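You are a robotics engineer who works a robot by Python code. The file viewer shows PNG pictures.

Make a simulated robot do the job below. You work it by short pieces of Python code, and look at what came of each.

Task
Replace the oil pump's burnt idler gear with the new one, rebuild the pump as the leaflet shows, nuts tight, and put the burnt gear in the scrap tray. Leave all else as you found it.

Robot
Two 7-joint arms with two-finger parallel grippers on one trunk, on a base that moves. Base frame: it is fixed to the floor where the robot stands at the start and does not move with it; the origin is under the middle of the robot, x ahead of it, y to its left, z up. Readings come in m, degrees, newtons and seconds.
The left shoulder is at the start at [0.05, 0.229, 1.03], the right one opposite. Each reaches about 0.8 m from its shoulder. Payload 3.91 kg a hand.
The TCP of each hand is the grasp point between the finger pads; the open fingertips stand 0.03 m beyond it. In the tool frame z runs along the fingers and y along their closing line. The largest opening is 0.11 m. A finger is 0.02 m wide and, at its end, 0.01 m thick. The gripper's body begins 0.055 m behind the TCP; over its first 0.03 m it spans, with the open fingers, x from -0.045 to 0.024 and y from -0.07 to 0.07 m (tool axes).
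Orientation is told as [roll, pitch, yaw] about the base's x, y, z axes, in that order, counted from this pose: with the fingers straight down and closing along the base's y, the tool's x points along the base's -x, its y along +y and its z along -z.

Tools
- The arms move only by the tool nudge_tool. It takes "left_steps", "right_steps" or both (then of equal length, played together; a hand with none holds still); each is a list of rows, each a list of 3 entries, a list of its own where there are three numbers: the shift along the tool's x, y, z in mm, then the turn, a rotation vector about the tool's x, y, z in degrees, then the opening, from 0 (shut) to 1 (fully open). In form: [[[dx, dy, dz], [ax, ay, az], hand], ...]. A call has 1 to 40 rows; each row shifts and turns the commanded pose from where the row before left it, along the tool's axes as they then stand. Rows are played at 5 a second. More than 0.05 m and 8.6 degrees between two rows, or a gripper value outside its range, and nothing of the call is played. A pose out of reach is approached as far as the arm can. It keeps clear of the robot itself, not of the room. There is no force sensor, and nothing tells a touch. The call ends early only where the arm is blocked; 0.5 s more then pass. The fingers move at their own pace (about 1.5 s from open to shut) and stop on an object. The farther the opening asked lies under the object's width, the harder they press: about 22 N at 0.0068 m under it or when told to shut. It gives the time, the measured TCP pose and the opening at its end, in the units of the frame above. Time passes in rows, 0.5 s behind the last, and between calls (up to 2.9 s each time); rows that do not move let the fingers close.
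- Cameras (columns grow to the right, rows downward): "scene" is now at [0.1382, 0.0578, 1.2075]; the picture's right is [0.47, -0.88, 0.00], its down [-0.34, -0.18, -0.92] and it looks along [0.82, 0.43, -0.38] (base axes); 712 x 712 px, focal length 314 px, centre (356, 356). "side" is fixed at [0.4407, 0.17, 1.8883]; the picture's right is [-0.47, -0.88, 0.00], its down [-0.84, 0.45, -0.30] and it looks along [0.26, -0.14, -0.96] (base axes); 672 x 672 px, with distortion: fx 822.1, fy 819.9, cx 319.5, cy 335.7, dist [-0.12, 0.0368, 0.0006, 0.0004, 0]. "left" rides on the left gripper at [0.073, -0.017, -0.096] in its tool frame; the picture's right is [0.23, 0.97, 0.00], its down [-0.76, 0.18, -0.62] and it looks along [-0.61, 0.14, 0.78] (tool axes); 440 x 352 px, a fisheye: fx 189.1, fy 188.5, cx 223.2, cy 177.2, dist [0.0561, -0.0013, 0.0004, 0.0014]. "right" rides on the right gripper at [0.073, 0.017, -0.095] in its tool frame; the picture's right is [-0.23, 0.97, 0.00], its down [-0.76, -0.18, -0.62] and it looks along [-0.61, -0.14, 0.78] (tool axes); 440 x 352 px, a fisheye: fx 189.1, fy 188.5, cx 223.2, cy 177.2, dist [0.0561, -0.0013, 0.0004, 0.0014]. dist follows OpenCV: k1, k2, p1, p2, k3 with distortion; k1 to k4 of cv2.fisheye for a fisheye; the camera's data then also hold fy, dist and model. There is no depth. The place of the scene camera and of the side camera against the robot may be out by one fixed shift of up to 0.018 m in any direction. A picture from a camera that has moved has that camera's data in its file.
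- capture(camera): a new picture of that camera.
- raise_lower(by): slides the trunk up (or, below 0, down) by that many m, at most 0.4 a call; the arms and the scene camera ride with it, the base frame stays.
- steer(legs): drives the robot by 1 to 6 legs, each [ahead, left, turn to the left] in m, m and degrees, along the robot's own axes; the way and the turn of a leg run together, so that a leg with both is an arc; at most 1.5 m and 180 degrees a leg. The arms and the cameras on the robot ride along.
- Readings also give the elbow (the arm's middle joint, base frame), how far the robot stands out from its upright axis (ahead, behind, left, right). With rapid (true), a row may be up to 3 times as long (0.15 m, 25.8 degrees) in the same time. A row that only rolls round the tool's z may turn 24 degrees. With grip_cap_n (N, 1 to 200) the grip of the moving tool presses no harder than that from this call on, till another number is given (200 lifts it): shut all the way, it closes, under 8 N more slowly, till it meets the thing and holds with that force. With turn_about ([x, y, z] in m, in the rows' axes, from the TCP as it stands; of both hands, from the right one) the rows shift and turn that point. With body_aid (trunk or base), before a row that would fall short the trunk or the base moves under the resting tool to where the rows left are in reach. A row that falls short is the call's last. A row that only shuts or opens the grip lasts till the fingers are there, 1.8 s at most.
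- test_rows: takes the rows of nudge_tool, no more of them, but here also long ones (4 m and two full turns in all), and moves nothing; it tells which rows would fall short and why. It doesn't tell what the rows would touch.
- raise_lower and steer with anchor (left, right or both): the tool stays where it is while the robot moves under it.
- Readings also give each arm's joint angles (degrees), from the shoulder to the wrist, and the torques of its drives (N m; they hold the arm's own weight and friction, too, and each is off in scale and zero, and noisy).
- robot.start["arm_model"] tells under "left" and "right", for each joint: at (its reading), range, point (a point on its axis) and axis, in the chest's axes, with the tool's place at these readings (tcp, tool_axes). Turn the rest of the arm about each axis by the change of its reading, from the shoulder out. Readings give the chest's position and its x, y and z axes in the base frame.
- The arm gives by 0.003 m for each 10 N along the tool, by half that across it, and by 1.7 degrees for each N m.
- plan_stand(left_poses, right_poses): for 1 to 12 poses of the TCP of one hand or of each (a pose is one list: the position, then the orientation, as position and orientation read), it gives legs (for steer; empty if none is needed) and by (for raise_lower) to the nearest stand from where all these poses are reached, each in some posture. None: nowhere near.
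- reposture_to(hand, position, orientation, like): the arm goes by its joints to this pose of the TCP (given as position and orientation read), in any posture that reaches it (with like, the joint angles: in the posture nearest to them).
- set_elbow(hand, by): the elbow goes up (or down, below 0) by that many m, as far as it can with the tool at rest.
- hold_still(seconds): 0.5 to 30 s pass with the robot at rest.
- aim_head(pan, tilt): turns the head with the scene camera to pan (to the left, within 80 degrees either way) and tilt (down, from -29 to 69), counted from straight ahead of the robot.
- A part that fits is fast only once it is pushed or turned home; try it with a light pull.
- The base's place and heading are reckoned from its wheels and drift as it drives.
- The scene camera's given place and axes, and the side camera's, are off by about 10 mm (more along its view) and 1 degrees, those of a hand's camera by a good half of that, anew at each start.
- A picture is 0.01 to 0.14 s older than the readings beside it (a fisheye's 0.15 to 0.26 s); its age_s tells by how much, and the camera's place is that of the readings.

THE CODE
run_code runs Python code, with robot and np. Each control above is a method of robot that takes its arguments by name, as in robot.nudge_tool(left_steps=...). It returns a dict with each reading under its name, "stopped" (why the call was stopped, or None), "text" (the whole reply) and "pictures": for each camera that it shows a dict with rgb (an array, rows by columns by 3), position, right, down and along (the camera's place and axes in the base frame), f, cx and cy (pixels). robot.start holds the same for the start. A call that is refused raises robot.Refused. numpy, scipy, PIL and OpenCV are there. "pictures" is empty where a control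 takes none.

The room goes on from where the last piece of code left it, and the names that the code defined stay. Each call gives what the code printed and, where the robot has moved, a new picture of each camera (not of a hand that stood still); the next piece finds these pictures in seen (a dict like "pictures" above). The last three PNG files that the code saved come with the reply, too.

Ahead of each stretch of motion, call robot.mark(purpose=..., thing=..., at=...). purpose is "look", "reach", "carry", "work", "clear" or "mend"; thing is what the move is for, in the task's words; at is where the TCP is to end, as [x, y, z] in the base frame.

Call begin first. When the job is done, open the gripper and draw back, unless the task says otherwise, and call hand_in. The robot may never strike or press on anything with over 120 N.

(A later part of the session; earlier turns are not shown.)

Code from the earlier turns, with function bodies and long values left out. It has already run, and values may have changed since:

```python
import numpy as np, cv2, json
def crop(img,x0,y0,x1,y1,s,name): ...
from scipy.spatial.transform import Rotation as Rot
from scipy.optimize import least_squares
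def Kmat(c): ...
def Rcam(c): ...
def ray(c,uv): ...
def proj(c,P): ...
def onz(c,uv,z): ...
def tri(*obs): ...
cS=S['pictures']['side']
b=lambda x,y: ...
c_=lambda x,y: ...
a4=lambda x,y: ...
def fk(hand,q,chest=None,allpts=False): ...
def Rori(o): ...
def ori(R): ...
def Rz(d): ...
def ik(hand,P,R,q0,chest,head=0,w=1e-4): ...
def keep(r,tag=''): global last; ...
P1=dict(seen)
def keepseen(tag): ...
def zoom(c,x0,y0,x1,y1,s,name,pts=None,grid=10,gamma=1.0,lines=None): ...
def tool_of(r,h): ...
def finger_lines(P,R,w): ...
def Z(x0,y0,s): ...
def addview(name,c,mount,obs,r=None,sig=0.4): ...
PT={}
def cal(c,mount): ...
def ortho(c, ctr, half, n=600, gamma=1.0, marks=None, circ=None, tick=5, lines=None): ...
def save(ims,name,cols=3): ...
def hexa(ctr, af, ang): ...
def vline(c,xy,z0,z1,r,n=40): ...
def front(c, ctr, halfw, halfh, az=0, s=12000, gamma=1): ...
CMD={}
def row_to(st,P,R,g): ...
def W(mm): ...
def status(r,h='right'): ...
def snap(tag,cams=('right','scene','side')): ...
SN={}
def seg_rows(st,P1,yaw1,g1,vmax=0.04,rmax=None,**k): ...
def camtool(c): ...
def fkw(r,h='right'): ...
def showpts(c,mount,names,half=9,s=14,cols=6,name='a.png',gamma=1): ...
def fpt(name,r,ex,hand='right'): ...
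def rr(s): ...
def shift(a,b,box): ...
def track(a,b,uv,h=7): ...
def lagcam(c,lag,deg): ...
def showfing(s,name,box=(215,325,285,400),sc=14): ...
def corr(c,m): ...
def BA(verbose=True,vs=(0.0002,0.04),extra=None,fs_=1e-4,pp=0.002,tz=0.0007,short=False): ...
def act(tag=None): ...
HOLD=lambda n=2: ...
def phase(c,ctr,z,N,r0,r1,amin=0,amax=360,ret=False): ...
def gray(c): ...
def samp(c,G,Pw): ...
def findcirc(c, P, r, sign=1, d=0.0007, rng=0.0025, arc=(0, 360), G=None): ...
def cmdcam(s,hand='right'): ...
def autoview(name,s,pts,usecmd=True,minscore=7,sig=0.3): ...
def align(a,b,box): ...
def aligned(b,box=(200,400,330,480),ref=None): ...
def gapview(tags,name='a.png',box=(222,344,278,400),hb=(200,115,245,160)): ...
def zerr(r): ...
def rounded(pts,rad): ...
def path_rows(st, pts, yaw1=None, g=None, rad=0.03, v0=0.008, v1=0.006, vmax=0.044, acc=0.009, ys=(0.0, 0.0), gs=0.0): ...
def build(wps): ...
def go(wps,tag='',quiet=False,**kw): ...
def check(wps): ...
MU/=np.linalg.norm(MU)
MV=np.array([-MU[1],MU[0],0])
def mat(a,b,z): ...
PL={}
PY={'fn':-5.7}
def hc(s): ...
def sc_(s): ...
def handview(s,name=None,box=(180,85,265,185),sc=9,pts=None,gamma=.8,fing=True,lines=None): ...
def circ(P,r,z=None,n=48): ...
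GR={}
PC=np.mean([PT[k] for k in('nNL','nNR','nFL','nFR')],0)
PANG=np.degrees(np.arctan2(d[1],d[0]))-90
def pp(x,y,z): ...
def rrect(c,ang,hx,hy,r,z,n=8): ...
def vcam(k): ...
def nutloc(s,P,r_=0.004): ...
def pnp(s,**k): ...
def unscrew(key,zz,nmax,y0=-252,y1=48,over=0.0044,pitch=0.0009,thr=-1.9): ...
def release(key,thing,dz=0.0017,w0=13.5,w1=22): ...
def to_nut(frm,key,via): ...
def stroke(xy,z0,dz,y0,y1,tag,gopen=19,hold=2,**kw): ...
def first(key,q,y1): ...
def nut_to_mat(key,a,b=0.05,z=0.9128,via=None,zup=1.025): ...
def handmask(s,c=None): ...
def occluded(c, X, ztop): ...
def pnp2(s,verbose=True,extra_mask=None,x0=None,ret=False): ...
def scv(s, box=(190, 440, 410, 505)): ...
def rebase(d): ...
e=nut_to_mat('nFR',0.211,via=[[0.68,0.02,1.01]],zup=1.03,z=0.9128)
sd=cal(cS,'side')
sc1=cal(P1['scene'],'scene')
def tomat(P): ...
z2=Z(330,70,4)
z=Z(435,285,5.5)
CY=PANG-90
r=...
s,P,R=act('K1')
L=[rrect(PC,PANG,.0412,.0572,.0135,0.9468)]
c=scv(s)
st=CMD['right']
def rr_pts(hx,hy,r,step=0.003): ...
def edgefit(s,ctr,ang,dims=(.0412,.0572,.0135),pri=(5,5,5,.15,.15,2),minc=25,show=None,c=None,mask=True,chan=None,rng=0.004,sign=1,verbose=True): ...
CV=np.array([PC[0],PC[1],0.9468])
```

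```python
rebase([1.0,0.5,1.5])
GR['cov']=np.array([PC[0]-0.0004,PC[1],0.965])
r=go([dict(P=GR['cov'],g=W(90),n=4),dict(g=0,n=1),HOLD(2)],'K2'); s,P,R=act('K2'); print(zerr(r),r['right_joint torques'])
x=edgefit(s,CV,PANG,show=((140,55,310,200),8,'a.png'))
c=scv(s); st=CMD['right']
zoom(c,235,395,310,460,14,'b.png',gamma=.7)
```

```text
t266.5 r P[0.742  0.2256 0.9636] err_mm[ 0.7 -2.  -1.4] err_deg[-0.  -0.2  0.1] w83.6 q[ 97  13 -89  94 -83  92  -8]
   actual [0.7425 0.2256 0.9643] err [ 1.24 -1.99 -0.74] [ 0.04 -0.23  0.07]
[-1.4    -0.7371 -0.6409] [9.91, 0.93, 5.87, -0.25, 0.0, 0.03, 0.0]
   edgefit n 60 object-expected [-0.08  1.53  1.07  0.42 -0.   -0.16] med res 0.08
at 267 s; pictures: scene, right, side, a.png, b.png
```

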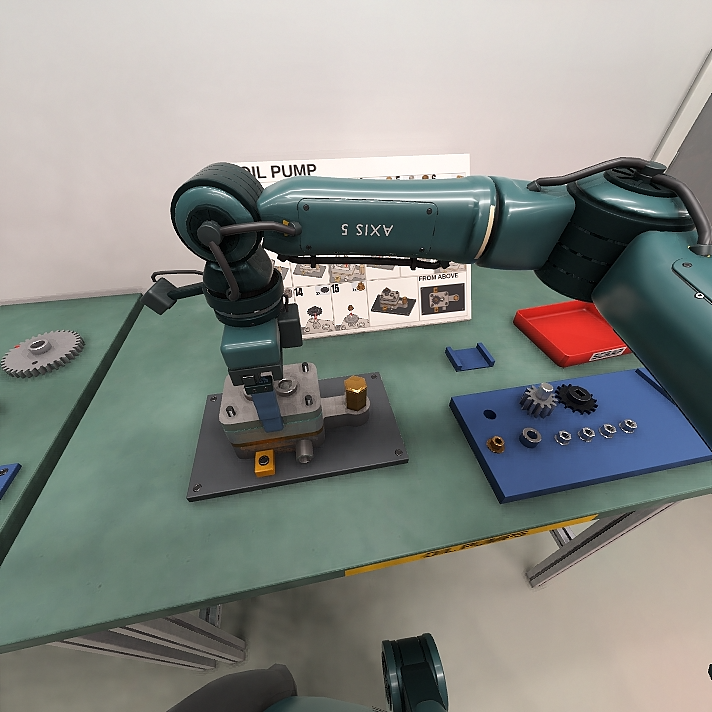

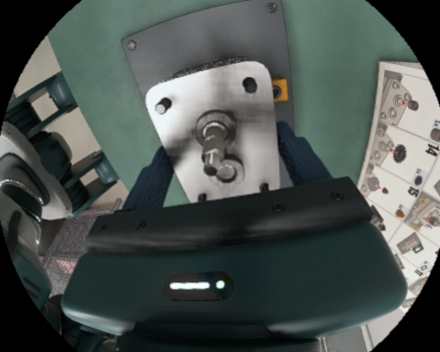

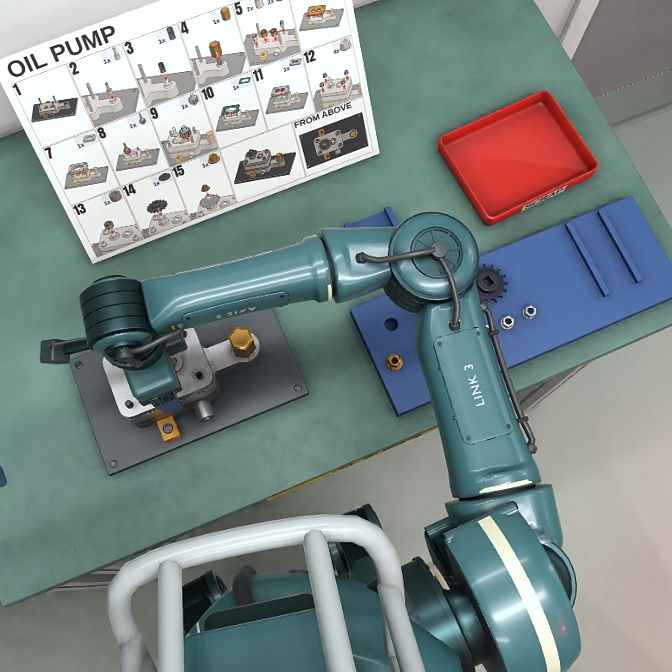

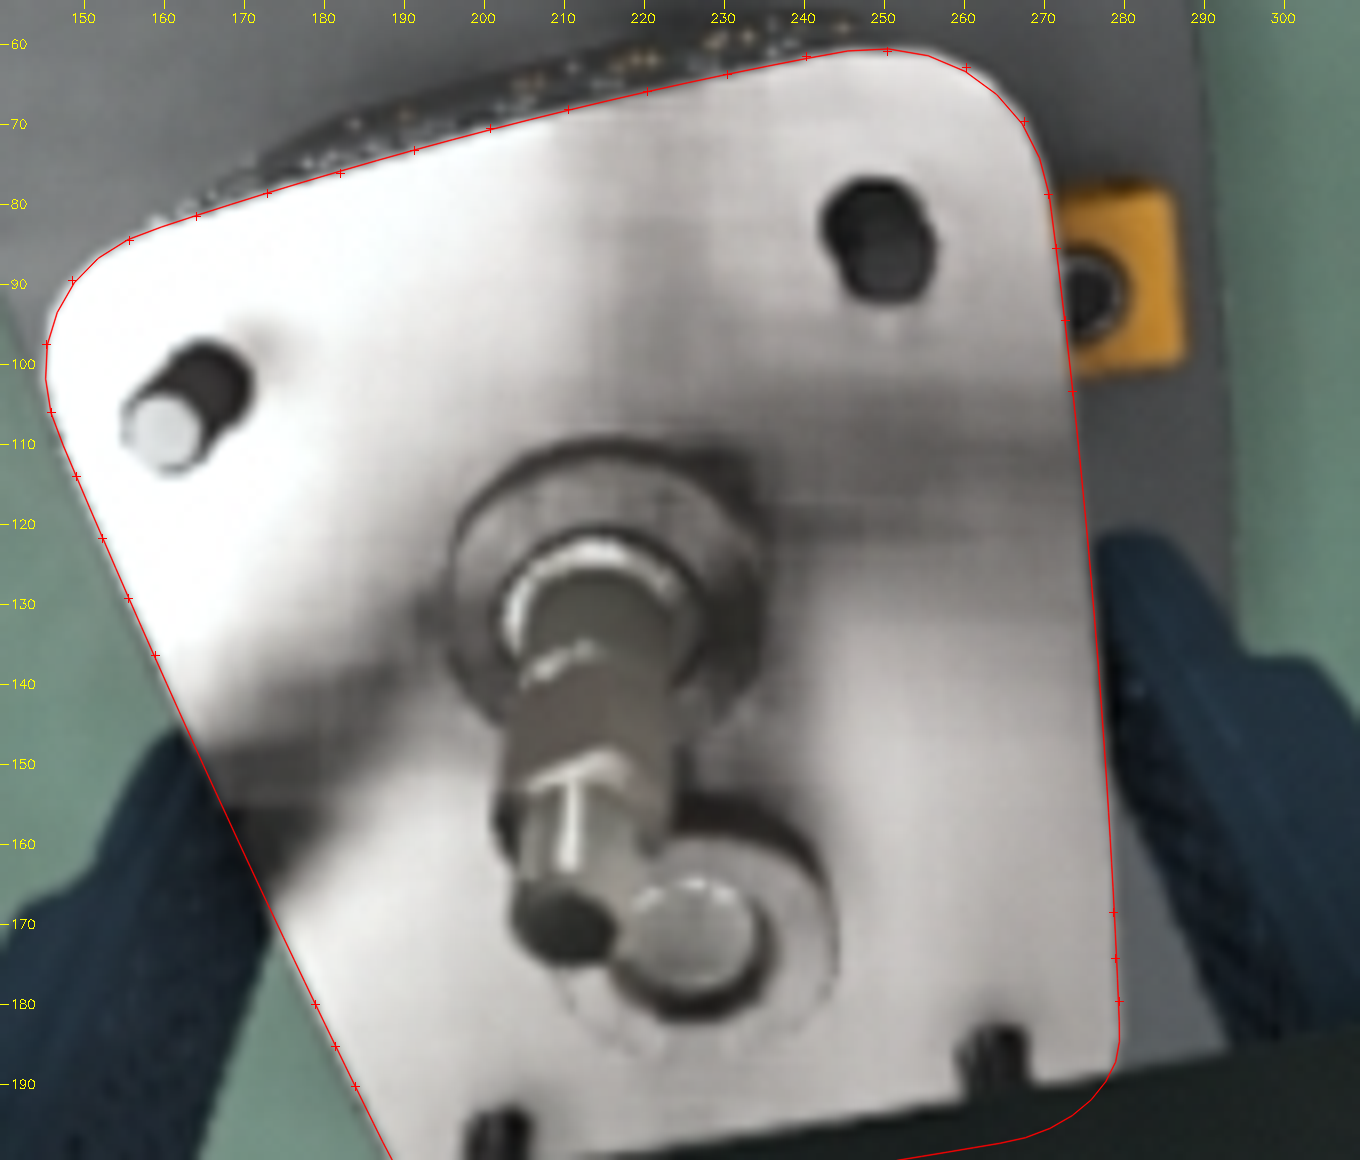

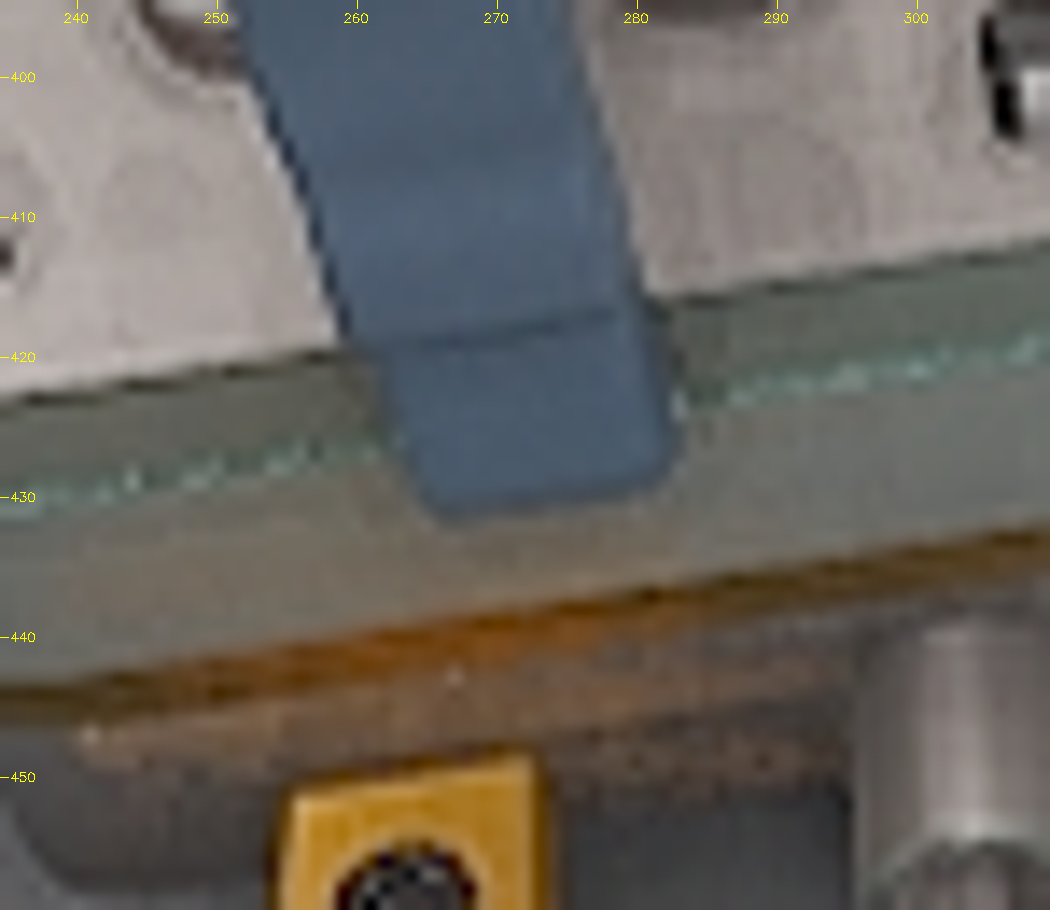

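```python
DIM=(.042,.058,.0137)
K2fit=edgefit(SN['K2'],CV,PANG,DIM)
PL['cov']=mat(0.338,0.088,0.921); PY['cov']=CY
robot.mark(purpose='carry',thing='pump cover',at=list(PL['cov']))
r=go([dict(P=GR['cov']+[0,0,0.011],n=4),HOLD(1)],'K3'); s,P,R=act('K3'); print(zerr(r),r['right_joint torques'])
edgefit(s,CV+[0,0,0.011],PANG,DIM)
zoom(scv(s),205,345,335,465,10,'b.png',gamma=.8)
```

```text
edgefit n 61 object-expected [-0.52  0.53 -1.23  0.38  0.   -0.14] med res 0.09
t267.6 r P[0.7419 0.2263 0.9745] err_mm[ 0.6 -1.3 -1.5] err_deg[-0.2  0.  -0.1] w83.6 q[ 98  13 -88  93 -82  93  -8]
   actual [0.7412 0.2268 0.9735] err [-0.11 -0.82 -2.47] [-0.03 -0.04  0.11]
[-1.5    -2.4727 -1.792 ] [11.18, 0.35, 7.07, -0.83, -0.07, -0.16, -0.02]
   edgefit n 61 object-expected [-0.57  0.63 -1.07  0.22  0.   -0.12] med res 0.12
at 268 s; pictures: scene, right, side, b.png
```

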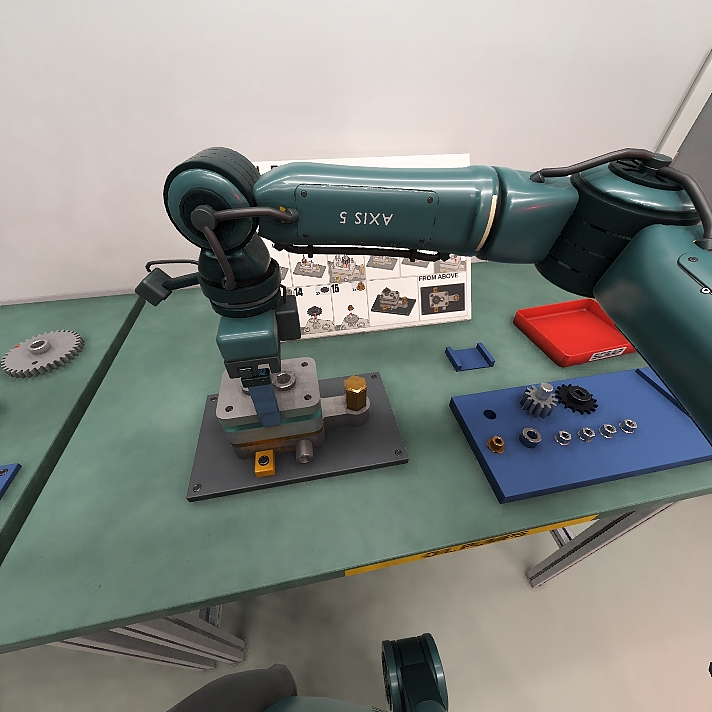

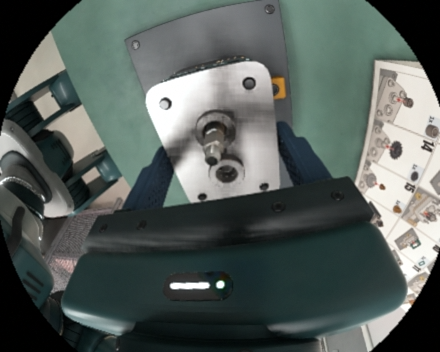

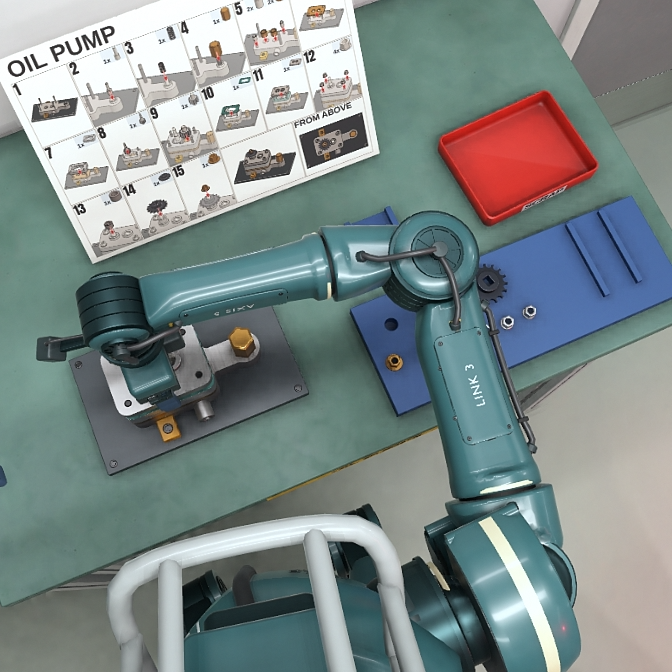

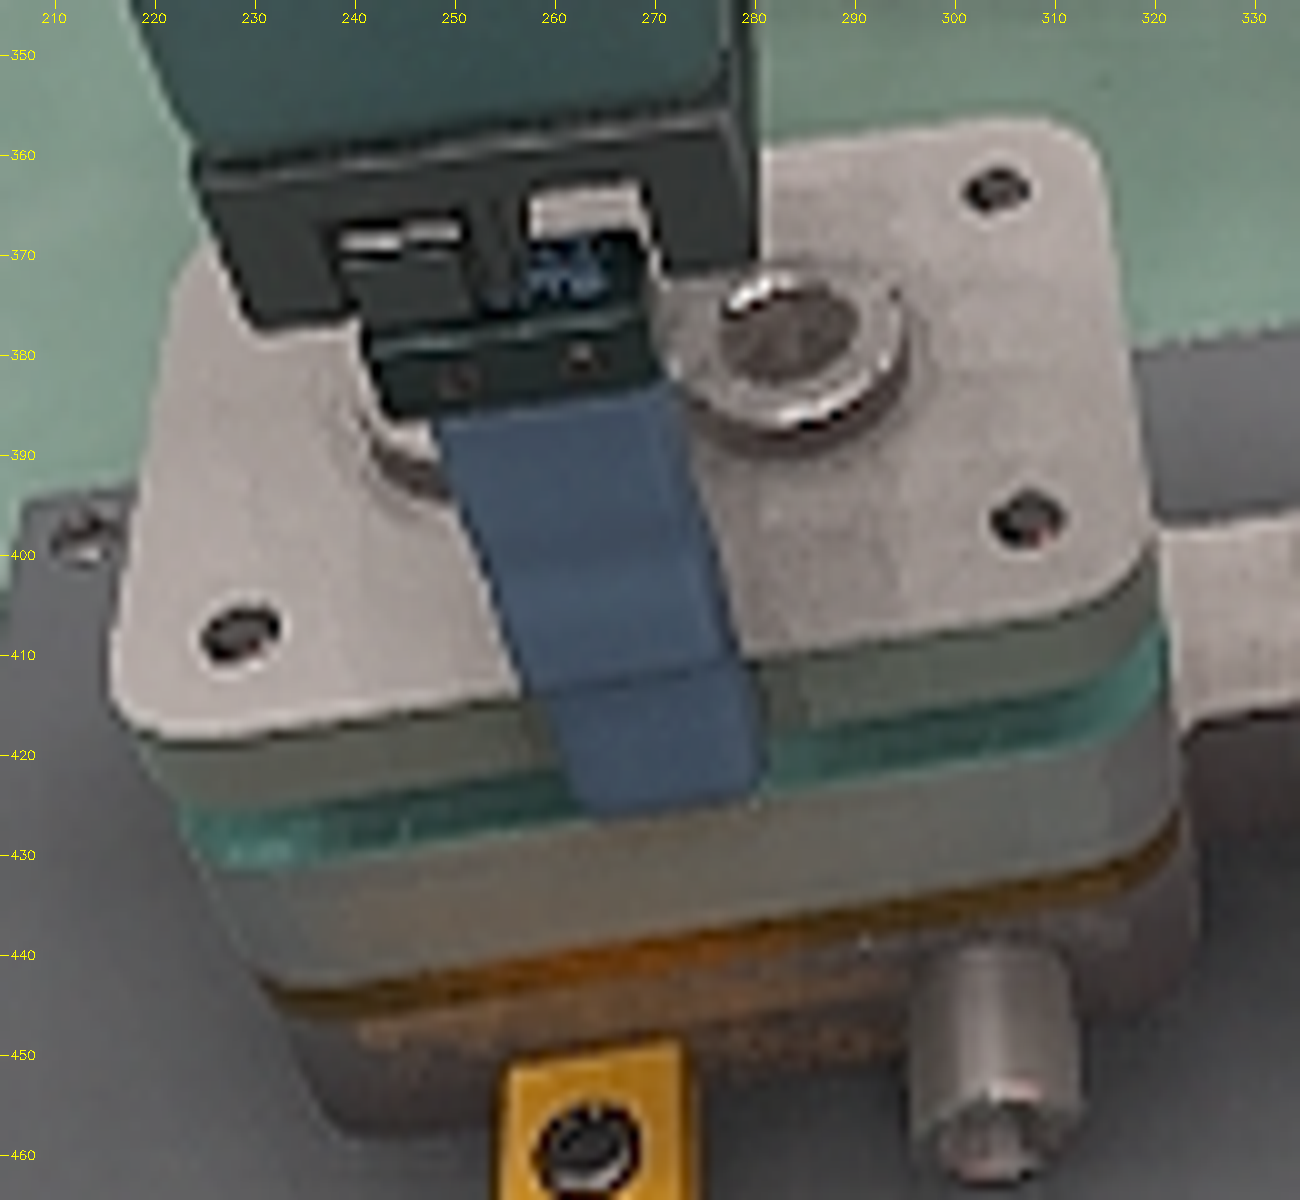

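```python
r=go([dict(P=GR['cov']+[0,0,0.030],n=4),HOLD(1)],'K3b'); snap('K3b'); print(zerr(r))
r=go([dict(P=GR['cov']+[0,0,0.078],n=6),HOLD(1)],'K4'); s,P,R=act('K4'); e=zerr(r); print(e,r['right_joint torques'])
x=edgefit(s,CV+[0,0,0.078],PANG,DIM)
assert e.mean()>-3.5 and abs(x[2]+1.1)<1.5
PL['cov'][2]=0.9205
wp=[dict(path=[[PC[0]-0.01,PC[1]-0.06,1.046],[0.65,-0.2,1.0],PL['cov']+[0,0,0.05],PL['cov']+[0,0,0.012]],v0=0.005,v1=0.004,acc=0.007,rad=0.04),HOLD(2)]
check(wp)
r=go(wp,'K5'); s,P,R=act('K5'); print(zerr(r),r['right_joint torques'])
edgefit(s,CV+CMD['right']['P']-GR['cov'],PANG,DIM)
zoom(s['scene'],205,340,335,450,11,'a.png',gamma=.8)
zoom(s['side'],90,305,230,440,9,'b.png',gamma=.8)
```

```text
t268.8 r P[0.7424 0.2271 0.9932] err_mm[ 1.1 -0.5 -1.8] err_deg[-0.1 -0.1  0. ] w83.6 q[100  13 -87  92 -81  95  -9]
[-1.8    -2.5363 -2.0177]
t270.3 r P[0.743  0.2284 1.0417] err_mm[ 1.7  0.8 -1.3] err_deg[-0.1  0.   0. ] w83.6 q[104  12 -83  89 -76 100 -10]
   actual [0.7422 0.2272 1.0425] err [ 0.86 -0.41 -0.5 ] [ 0.    0.01 -0.  ]
[-1.3    -0.4994 -0.695 ] [10.86, 0.82, 6.92, -1.24, 0.02, -0.02, -0.01]
   edgefit n 58 object-expected [-0.55  0.52 -1.09  0.09  0.01 -0.13] med res 0.08
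22 rows every row is in reach
t274.8 r P[ 0.6276 -0.3517  0.9302] err_mm[ 1.5 -1.3 -2.3] err_deg[-0.1 -0.1  0. ] w83.6 q[ 84  93 -81  90 -90  93 -92]
   actual [ 0.6261 -0.3514  0.9306] err [-0.06 -1.01 -1.89] [ 0.04 -0.1   0.18]
[-2.3    -1.891  -2.0025] [4.73, 1.56, 6.92, 0.2, 0.03, 0.07, 0.02]
   edgefit n 63 object-expected [-0.51  0.62 -1.17  0.28 -0.   -0.18] med res 0.08
at 275 s; pictures: scene, right, side, a.png, b.png
```

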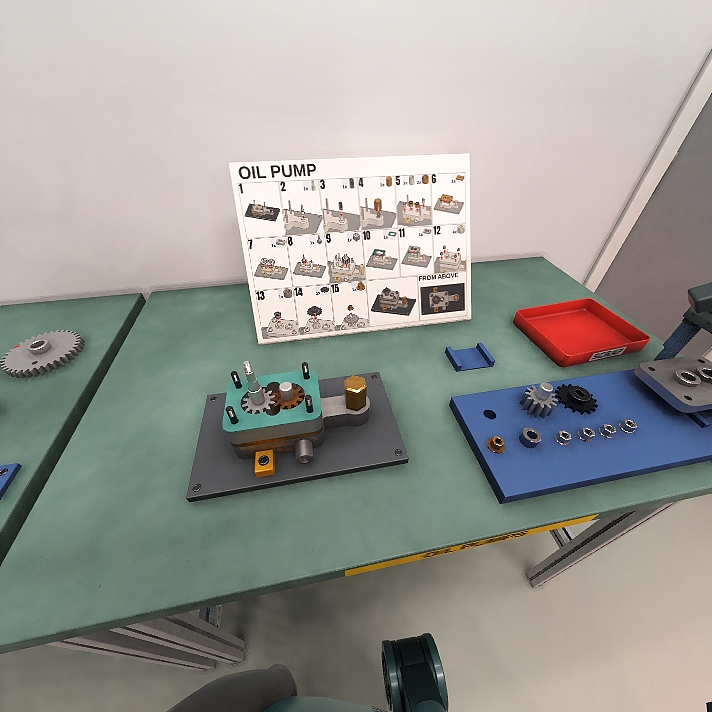

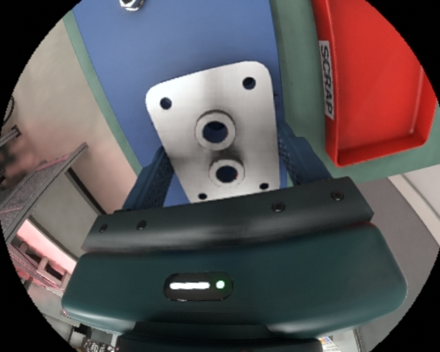

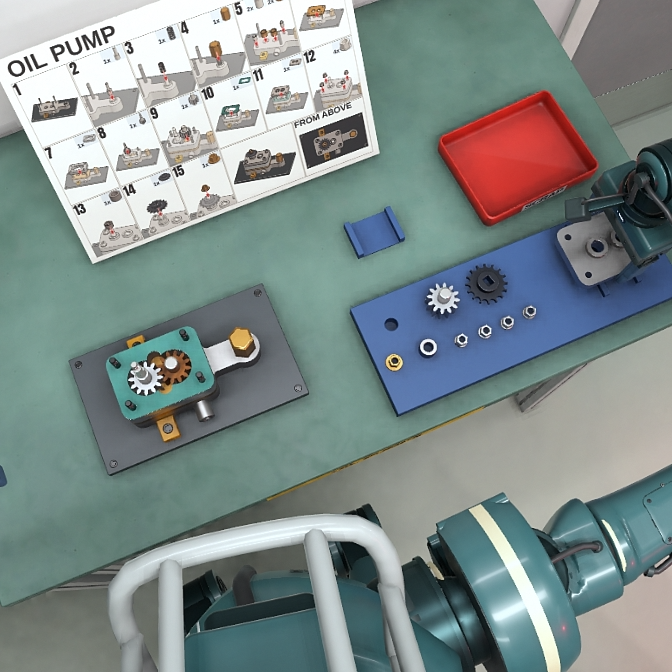

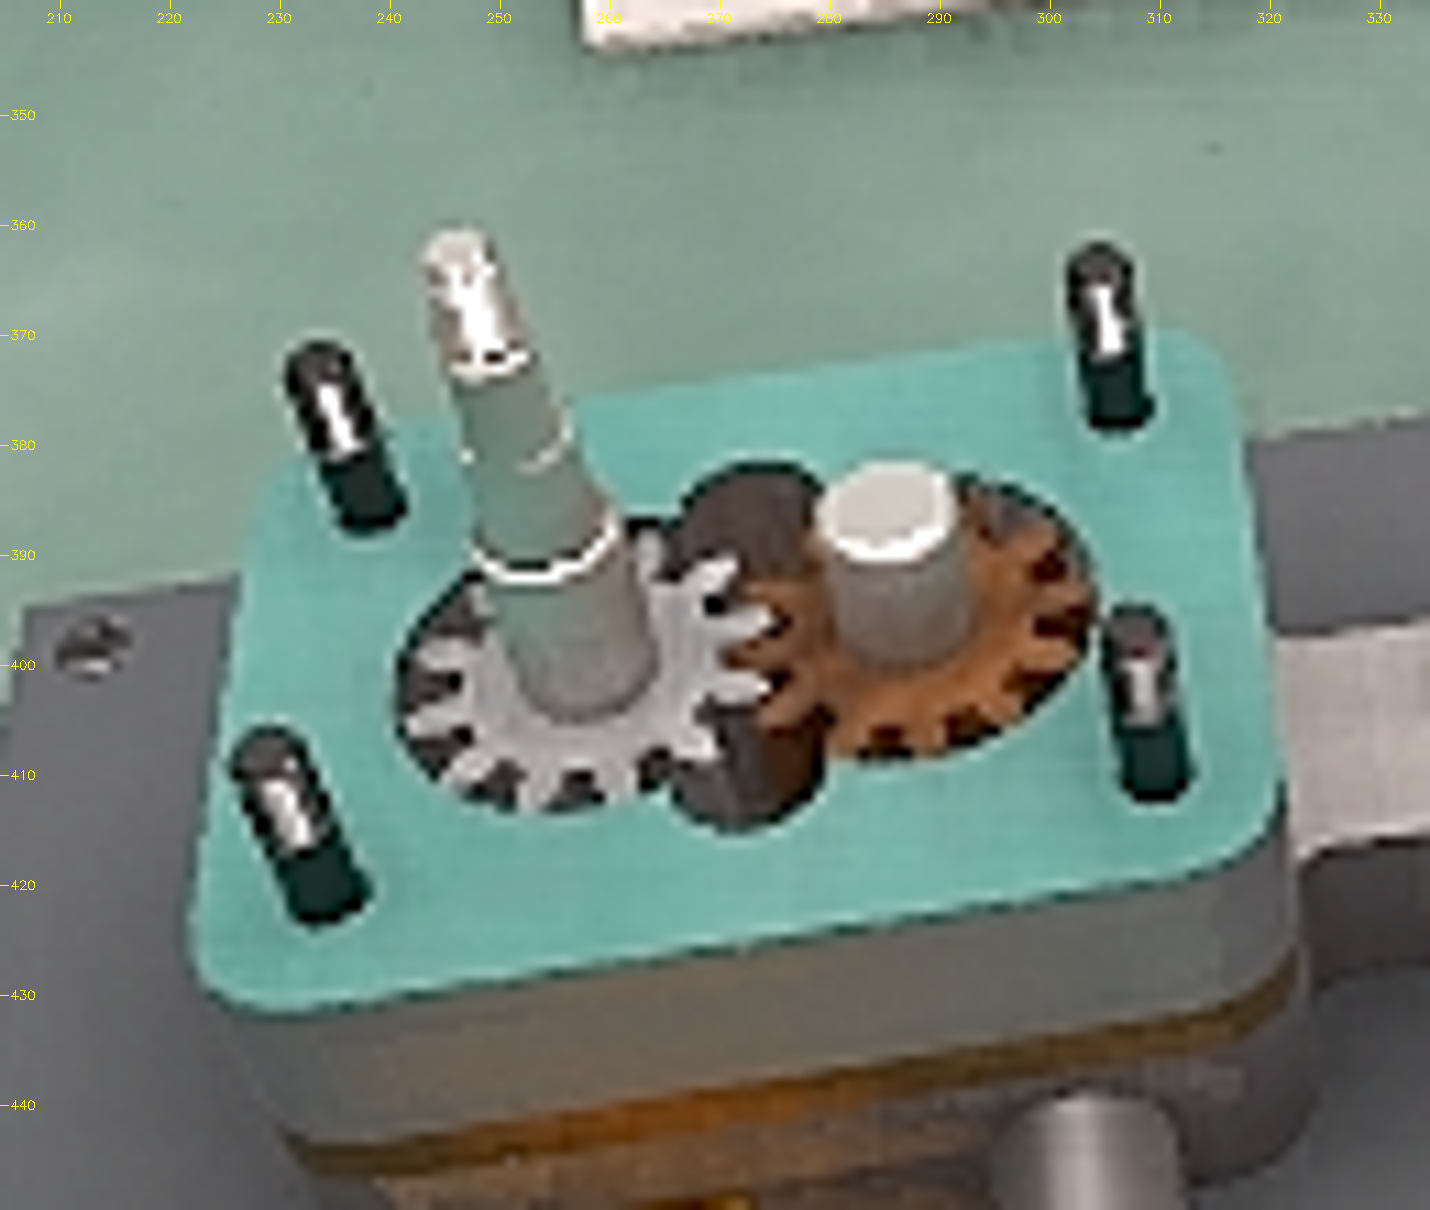

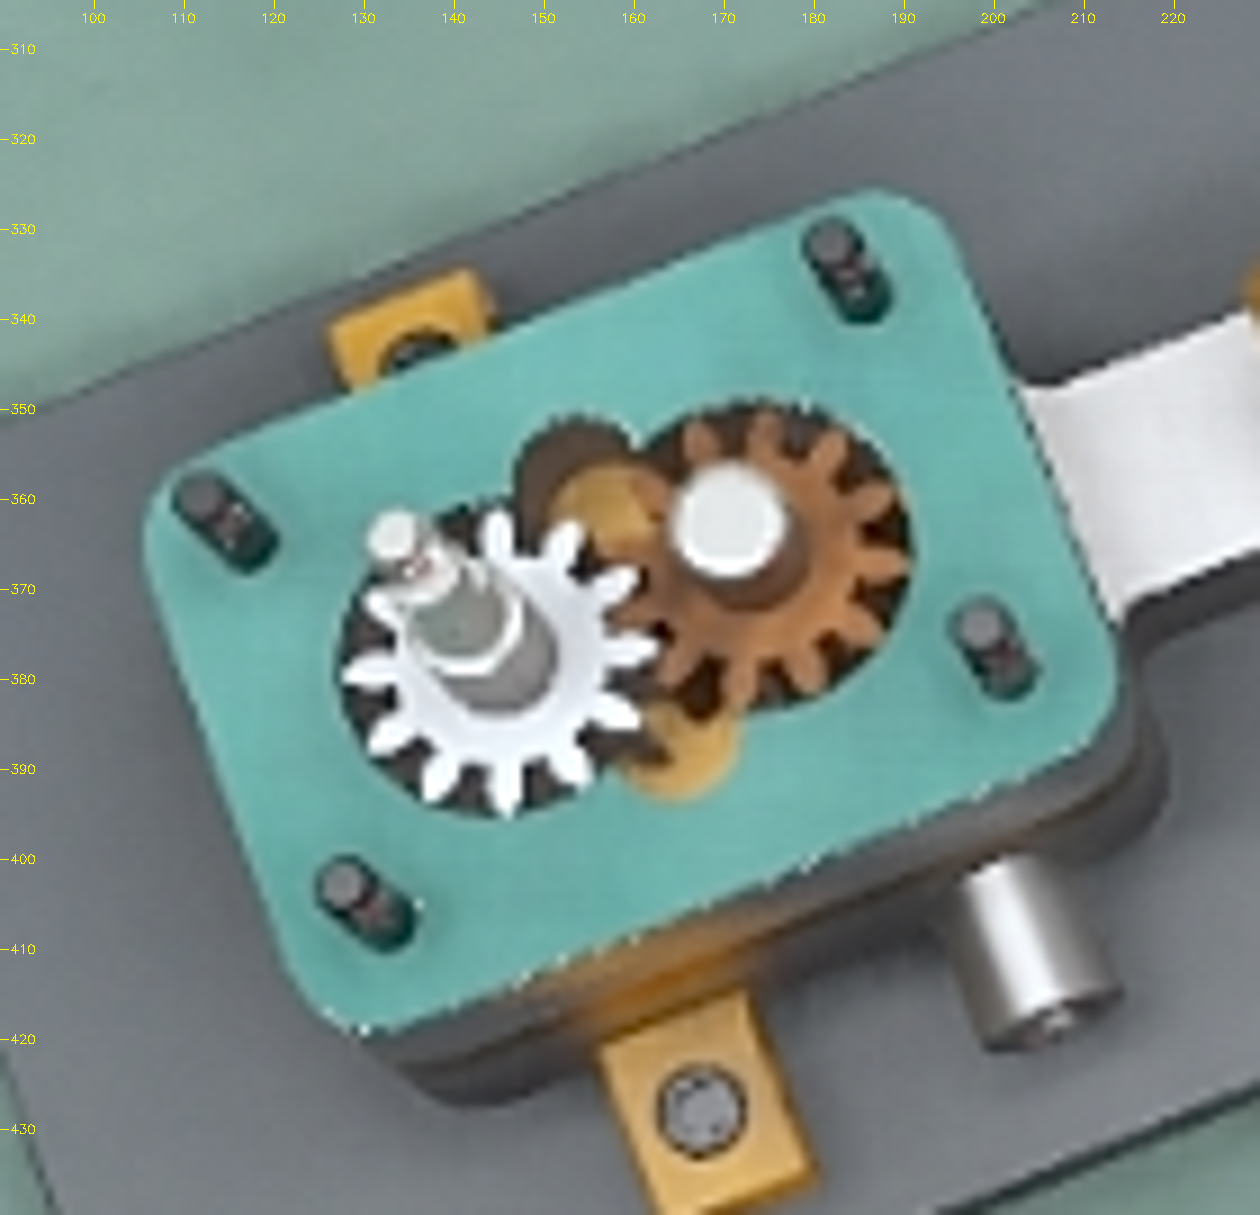

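```python
PL['cov'][2]=0.9205
r=go([dict(P=PL['cov'],n=4),HOLD(1)],'K6'); s,P,R=act('K6'); print(zerr(r),r['right_joint torques'])
edgefit(s,CV+CMD['right']['P']-GR['cov'],PANG,DIM)
sd=cal(s['side'],'side'); sc=scv(s)
z=Z(90,305,9); z2=Z(205,340,11)
print('idler top',tri((cal(SN['K5']['side'],'side'),z(729,520)),(scv(SN['K5']),z2(885,508))))
ZG=0.9315
DR=pp(0,0.0178,ZG); ID=pp(0,-0.0178,ZG); print(DR,ID,PT['shaft'],PT['idl'])
save([ortho(sd,[*PC[:2],ZG],0.05,800,lines=[circ(DR,.021),circ(ID,.021)],marks=[DR,ID]),ortho(sc,[*PC[:2],ZG],0.05,800,lines=[circ(DR,.021),circ(ID,.021)],marks=[DR,ID])],'a.png')
```

```text
t275.9 r P[ 0.6282 -0.3512  0.9186] err_mm[ 2.1 -0.8 -1.9] err_deg[-0.1 -0.1  0. ] w83.6 q[ 83  93 -82  90 -90  91 -92]
   actual [ 0.6271 -0.3507  0.9192] err [ 0.94 -0.35 -1.33] [-0.01 -0.12  0.07]
[-1.9    -1.3325 -1.6992] [4.34, 1.5, 6.91, -0.1, 0.14, 0.08, -0.03]
   edgefit n 63 object-expected [-0.5   0.61 -1.09  0.21  0.   -0.16] med res 0.08
idler top (array([0.7407, 0.2099, 0.9498]), [0.0002504296646112966, 0.00025042966461132646])
[0.7434 0.2453 0.9315] [0.74   0.2099 0.9315] [0.7435 0.2451 0.9981] [0.7402 0.2098 0.9527]
at 276 s; pictures: scene, right, side, a.png
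```

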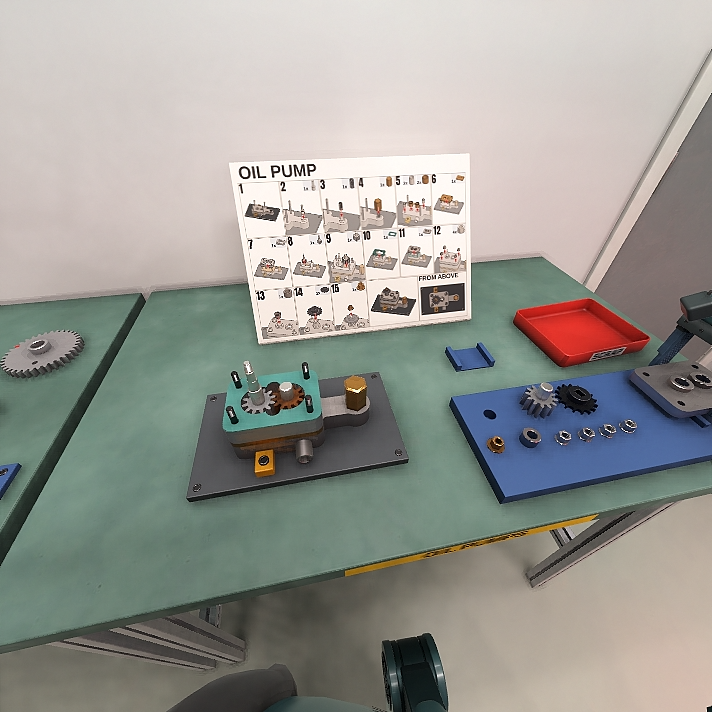

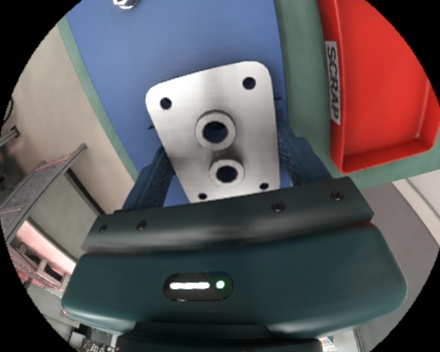

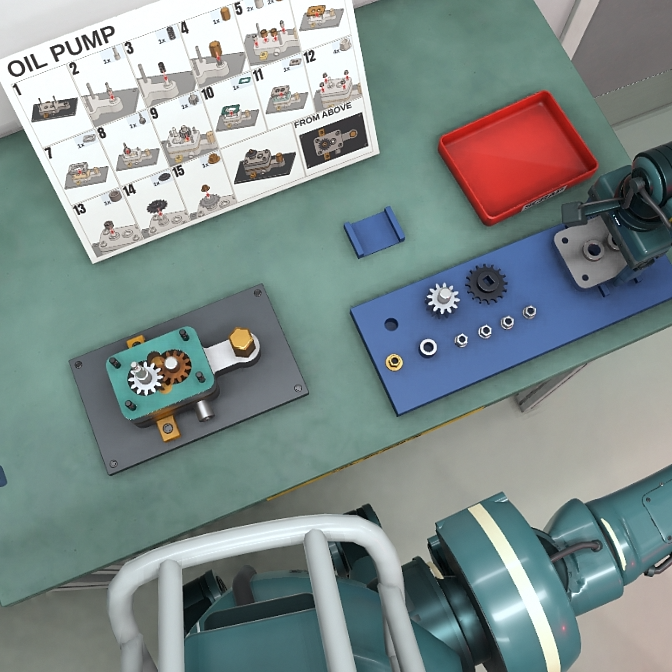

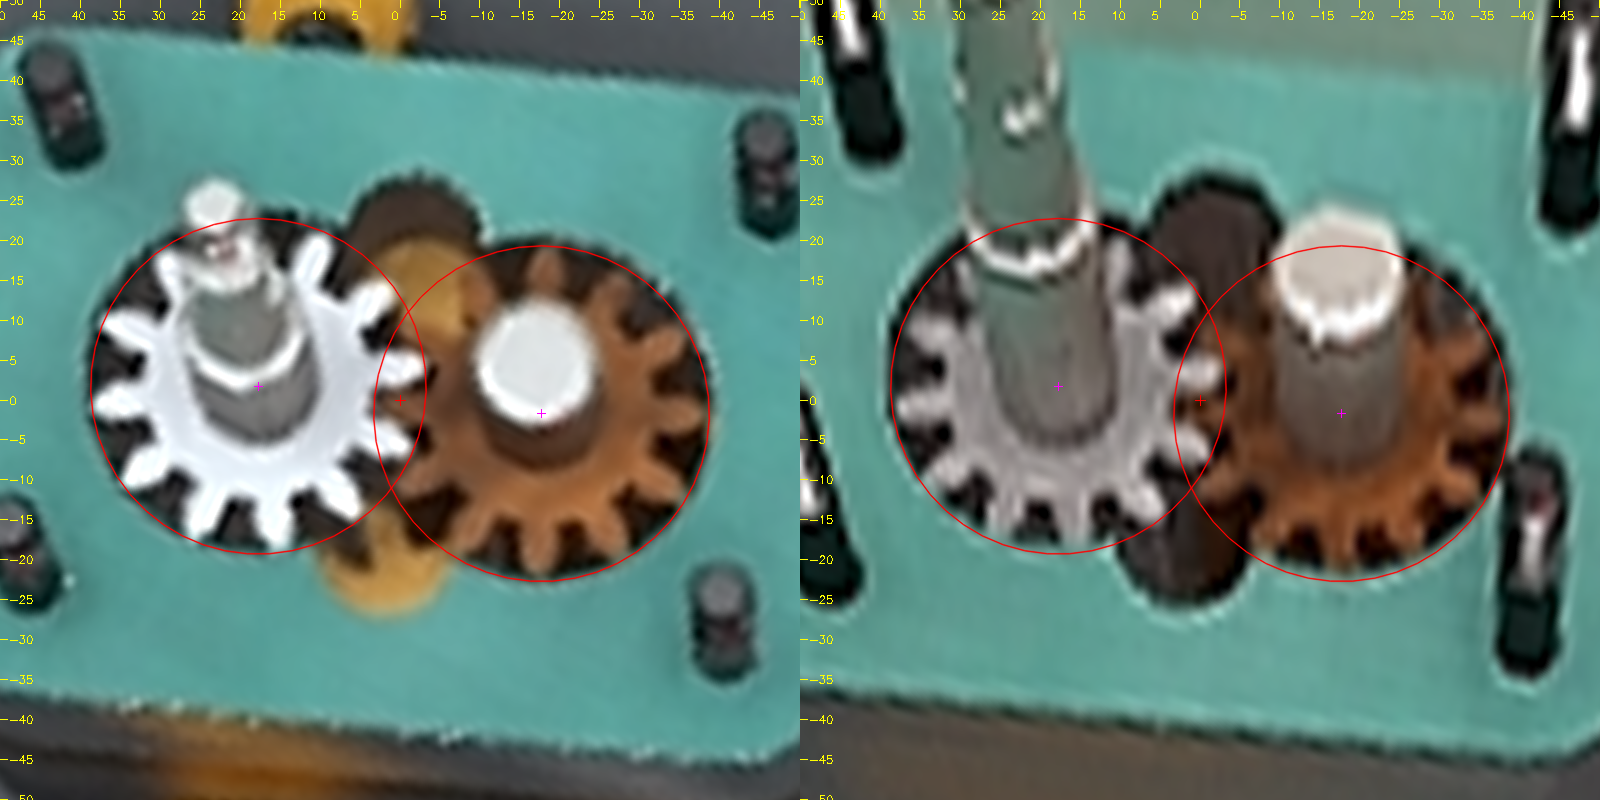

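```python
PL['cov'][2]=0.918
r=go([dict(P=PL['cov'],n=1),HOLD(1)],'K7'); s,P,R=act('K7'); print(zerr(r),r['right_joint torques'])
edgefit(s,CV+CMD['right']['P']-GR['cov'],PANG,DIM)
print(align(SN['K6']['right'],s['right'],(300,20,400,170)),align(SN['K6']['scene'],s['scene'],(640,360,710,410)),align(SN['K6']['scene'],s['scene'],(480,380,640,460)))
```

```text
t276.4 r P[ 0.6282 -0.3512  0.9186] err_mm[ 2.1 -0.8  0.6] err_deg[-0.1 -0.1  0. ] w83.6 q[ 83  93 -82  90 -90  91 -92]
   actual [ 0.6271 -0.3508  0.9192] err [ 0.95 -0.38  1.19] [-0.03 -0.11  0.1 ]
[0.6    1.1887 1.1675] [3.42, 1.51, 5.44, 0.32, 0.0, -0.02, 0.07]
   edgefit n 63 object-expected [-0.49  0.63 -1.11  0.26 -0.01 -0.16] med res 0.09
[0.4055 0.2017] [-0.2579  0.1339] [-0.0018  0.0131]
at 276 s; pictures: scene, side
```

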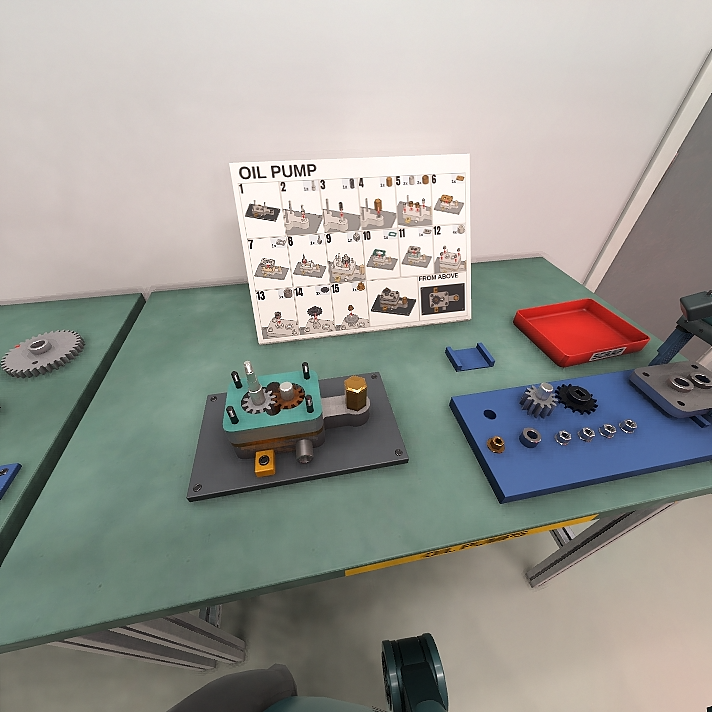

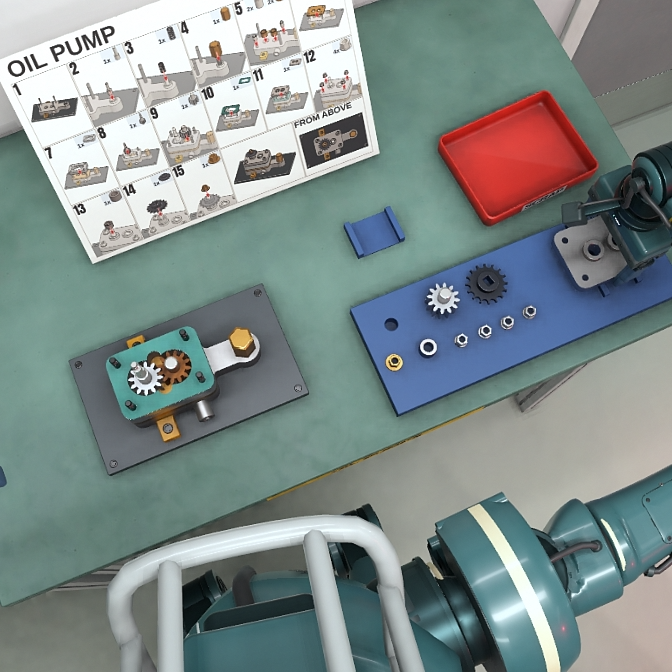

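```python
release('cov','pump cover',dz=0.002,w0=85,w1=95)
print(zerr(last)); COVrel=edgefit(SN['cov_rel'],CV+CMD['right']['P']-GR['cov'],PANG,DIM)
IY=-50
robot.mark(purpose='reach',thing='burnt idler gear',at=[ID[0],ID[1],0.9655])
r=go([dict(path=[PL['cov']+[0,0,0.07],[0.69,-0.03,1.02],[ID[0],ID[1],1.035],[ID[0],ID[1],0.995]],yaw=IY,g=W(25),gs=0.04,ys=(0.04,0.05),rad=0.025),HOLD(2)],'L1'); s,P,R=act('L1'); print(zerr(r))
def greenness(c): im=c['rgb'].astype(np.float32); return 0.5*(im[...,1]+im[...,2])-im[...,0]
GK=np.array([PC[0],PC[1],0.9328])
def gfit(s,**k): return edgefit(s,GK,PANG,DIM,chan=gray(s['right'])*0.5+greenness(s['right']),minc=12,**k)
x=gfit(s,show=((130,50,320,200),7.5,'a.png'))
handview(s,'b.png',box=(175,85,270,170),sc=12,fing=False,lines=[circ(ID,.0075,.9498),circ(ID,.021)],gamma=.8)
```

```text
[-2.2    -2.0587 -2.7658]
   edgefit n 72 object-expected [-0.46  0.49  0.05  0.07 -0.   -0.14] med res 0.09
t281.6 r P[0.7405 0.2083 0.9948] err_mm[ 0.5 -1.6 -0.2] err_deg[-0.  -0.1 -0.1] w25.1 q[ 98  16 -85  95 -82  97 -54]
   actual [0.7413 0.2089 0.9948] err [ 1.28 -0.97 -0.19] [-0.05 -0.09 -0.  ]
[-0.2    -0.1868 -0.7276]
   edgefit n 86 object-expected [-0.24  0.47 -1.53 -0.02  0.04 -0.07] med res 0.09
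at 282 s; pictures: scene, right, side, a.png, b.png
```

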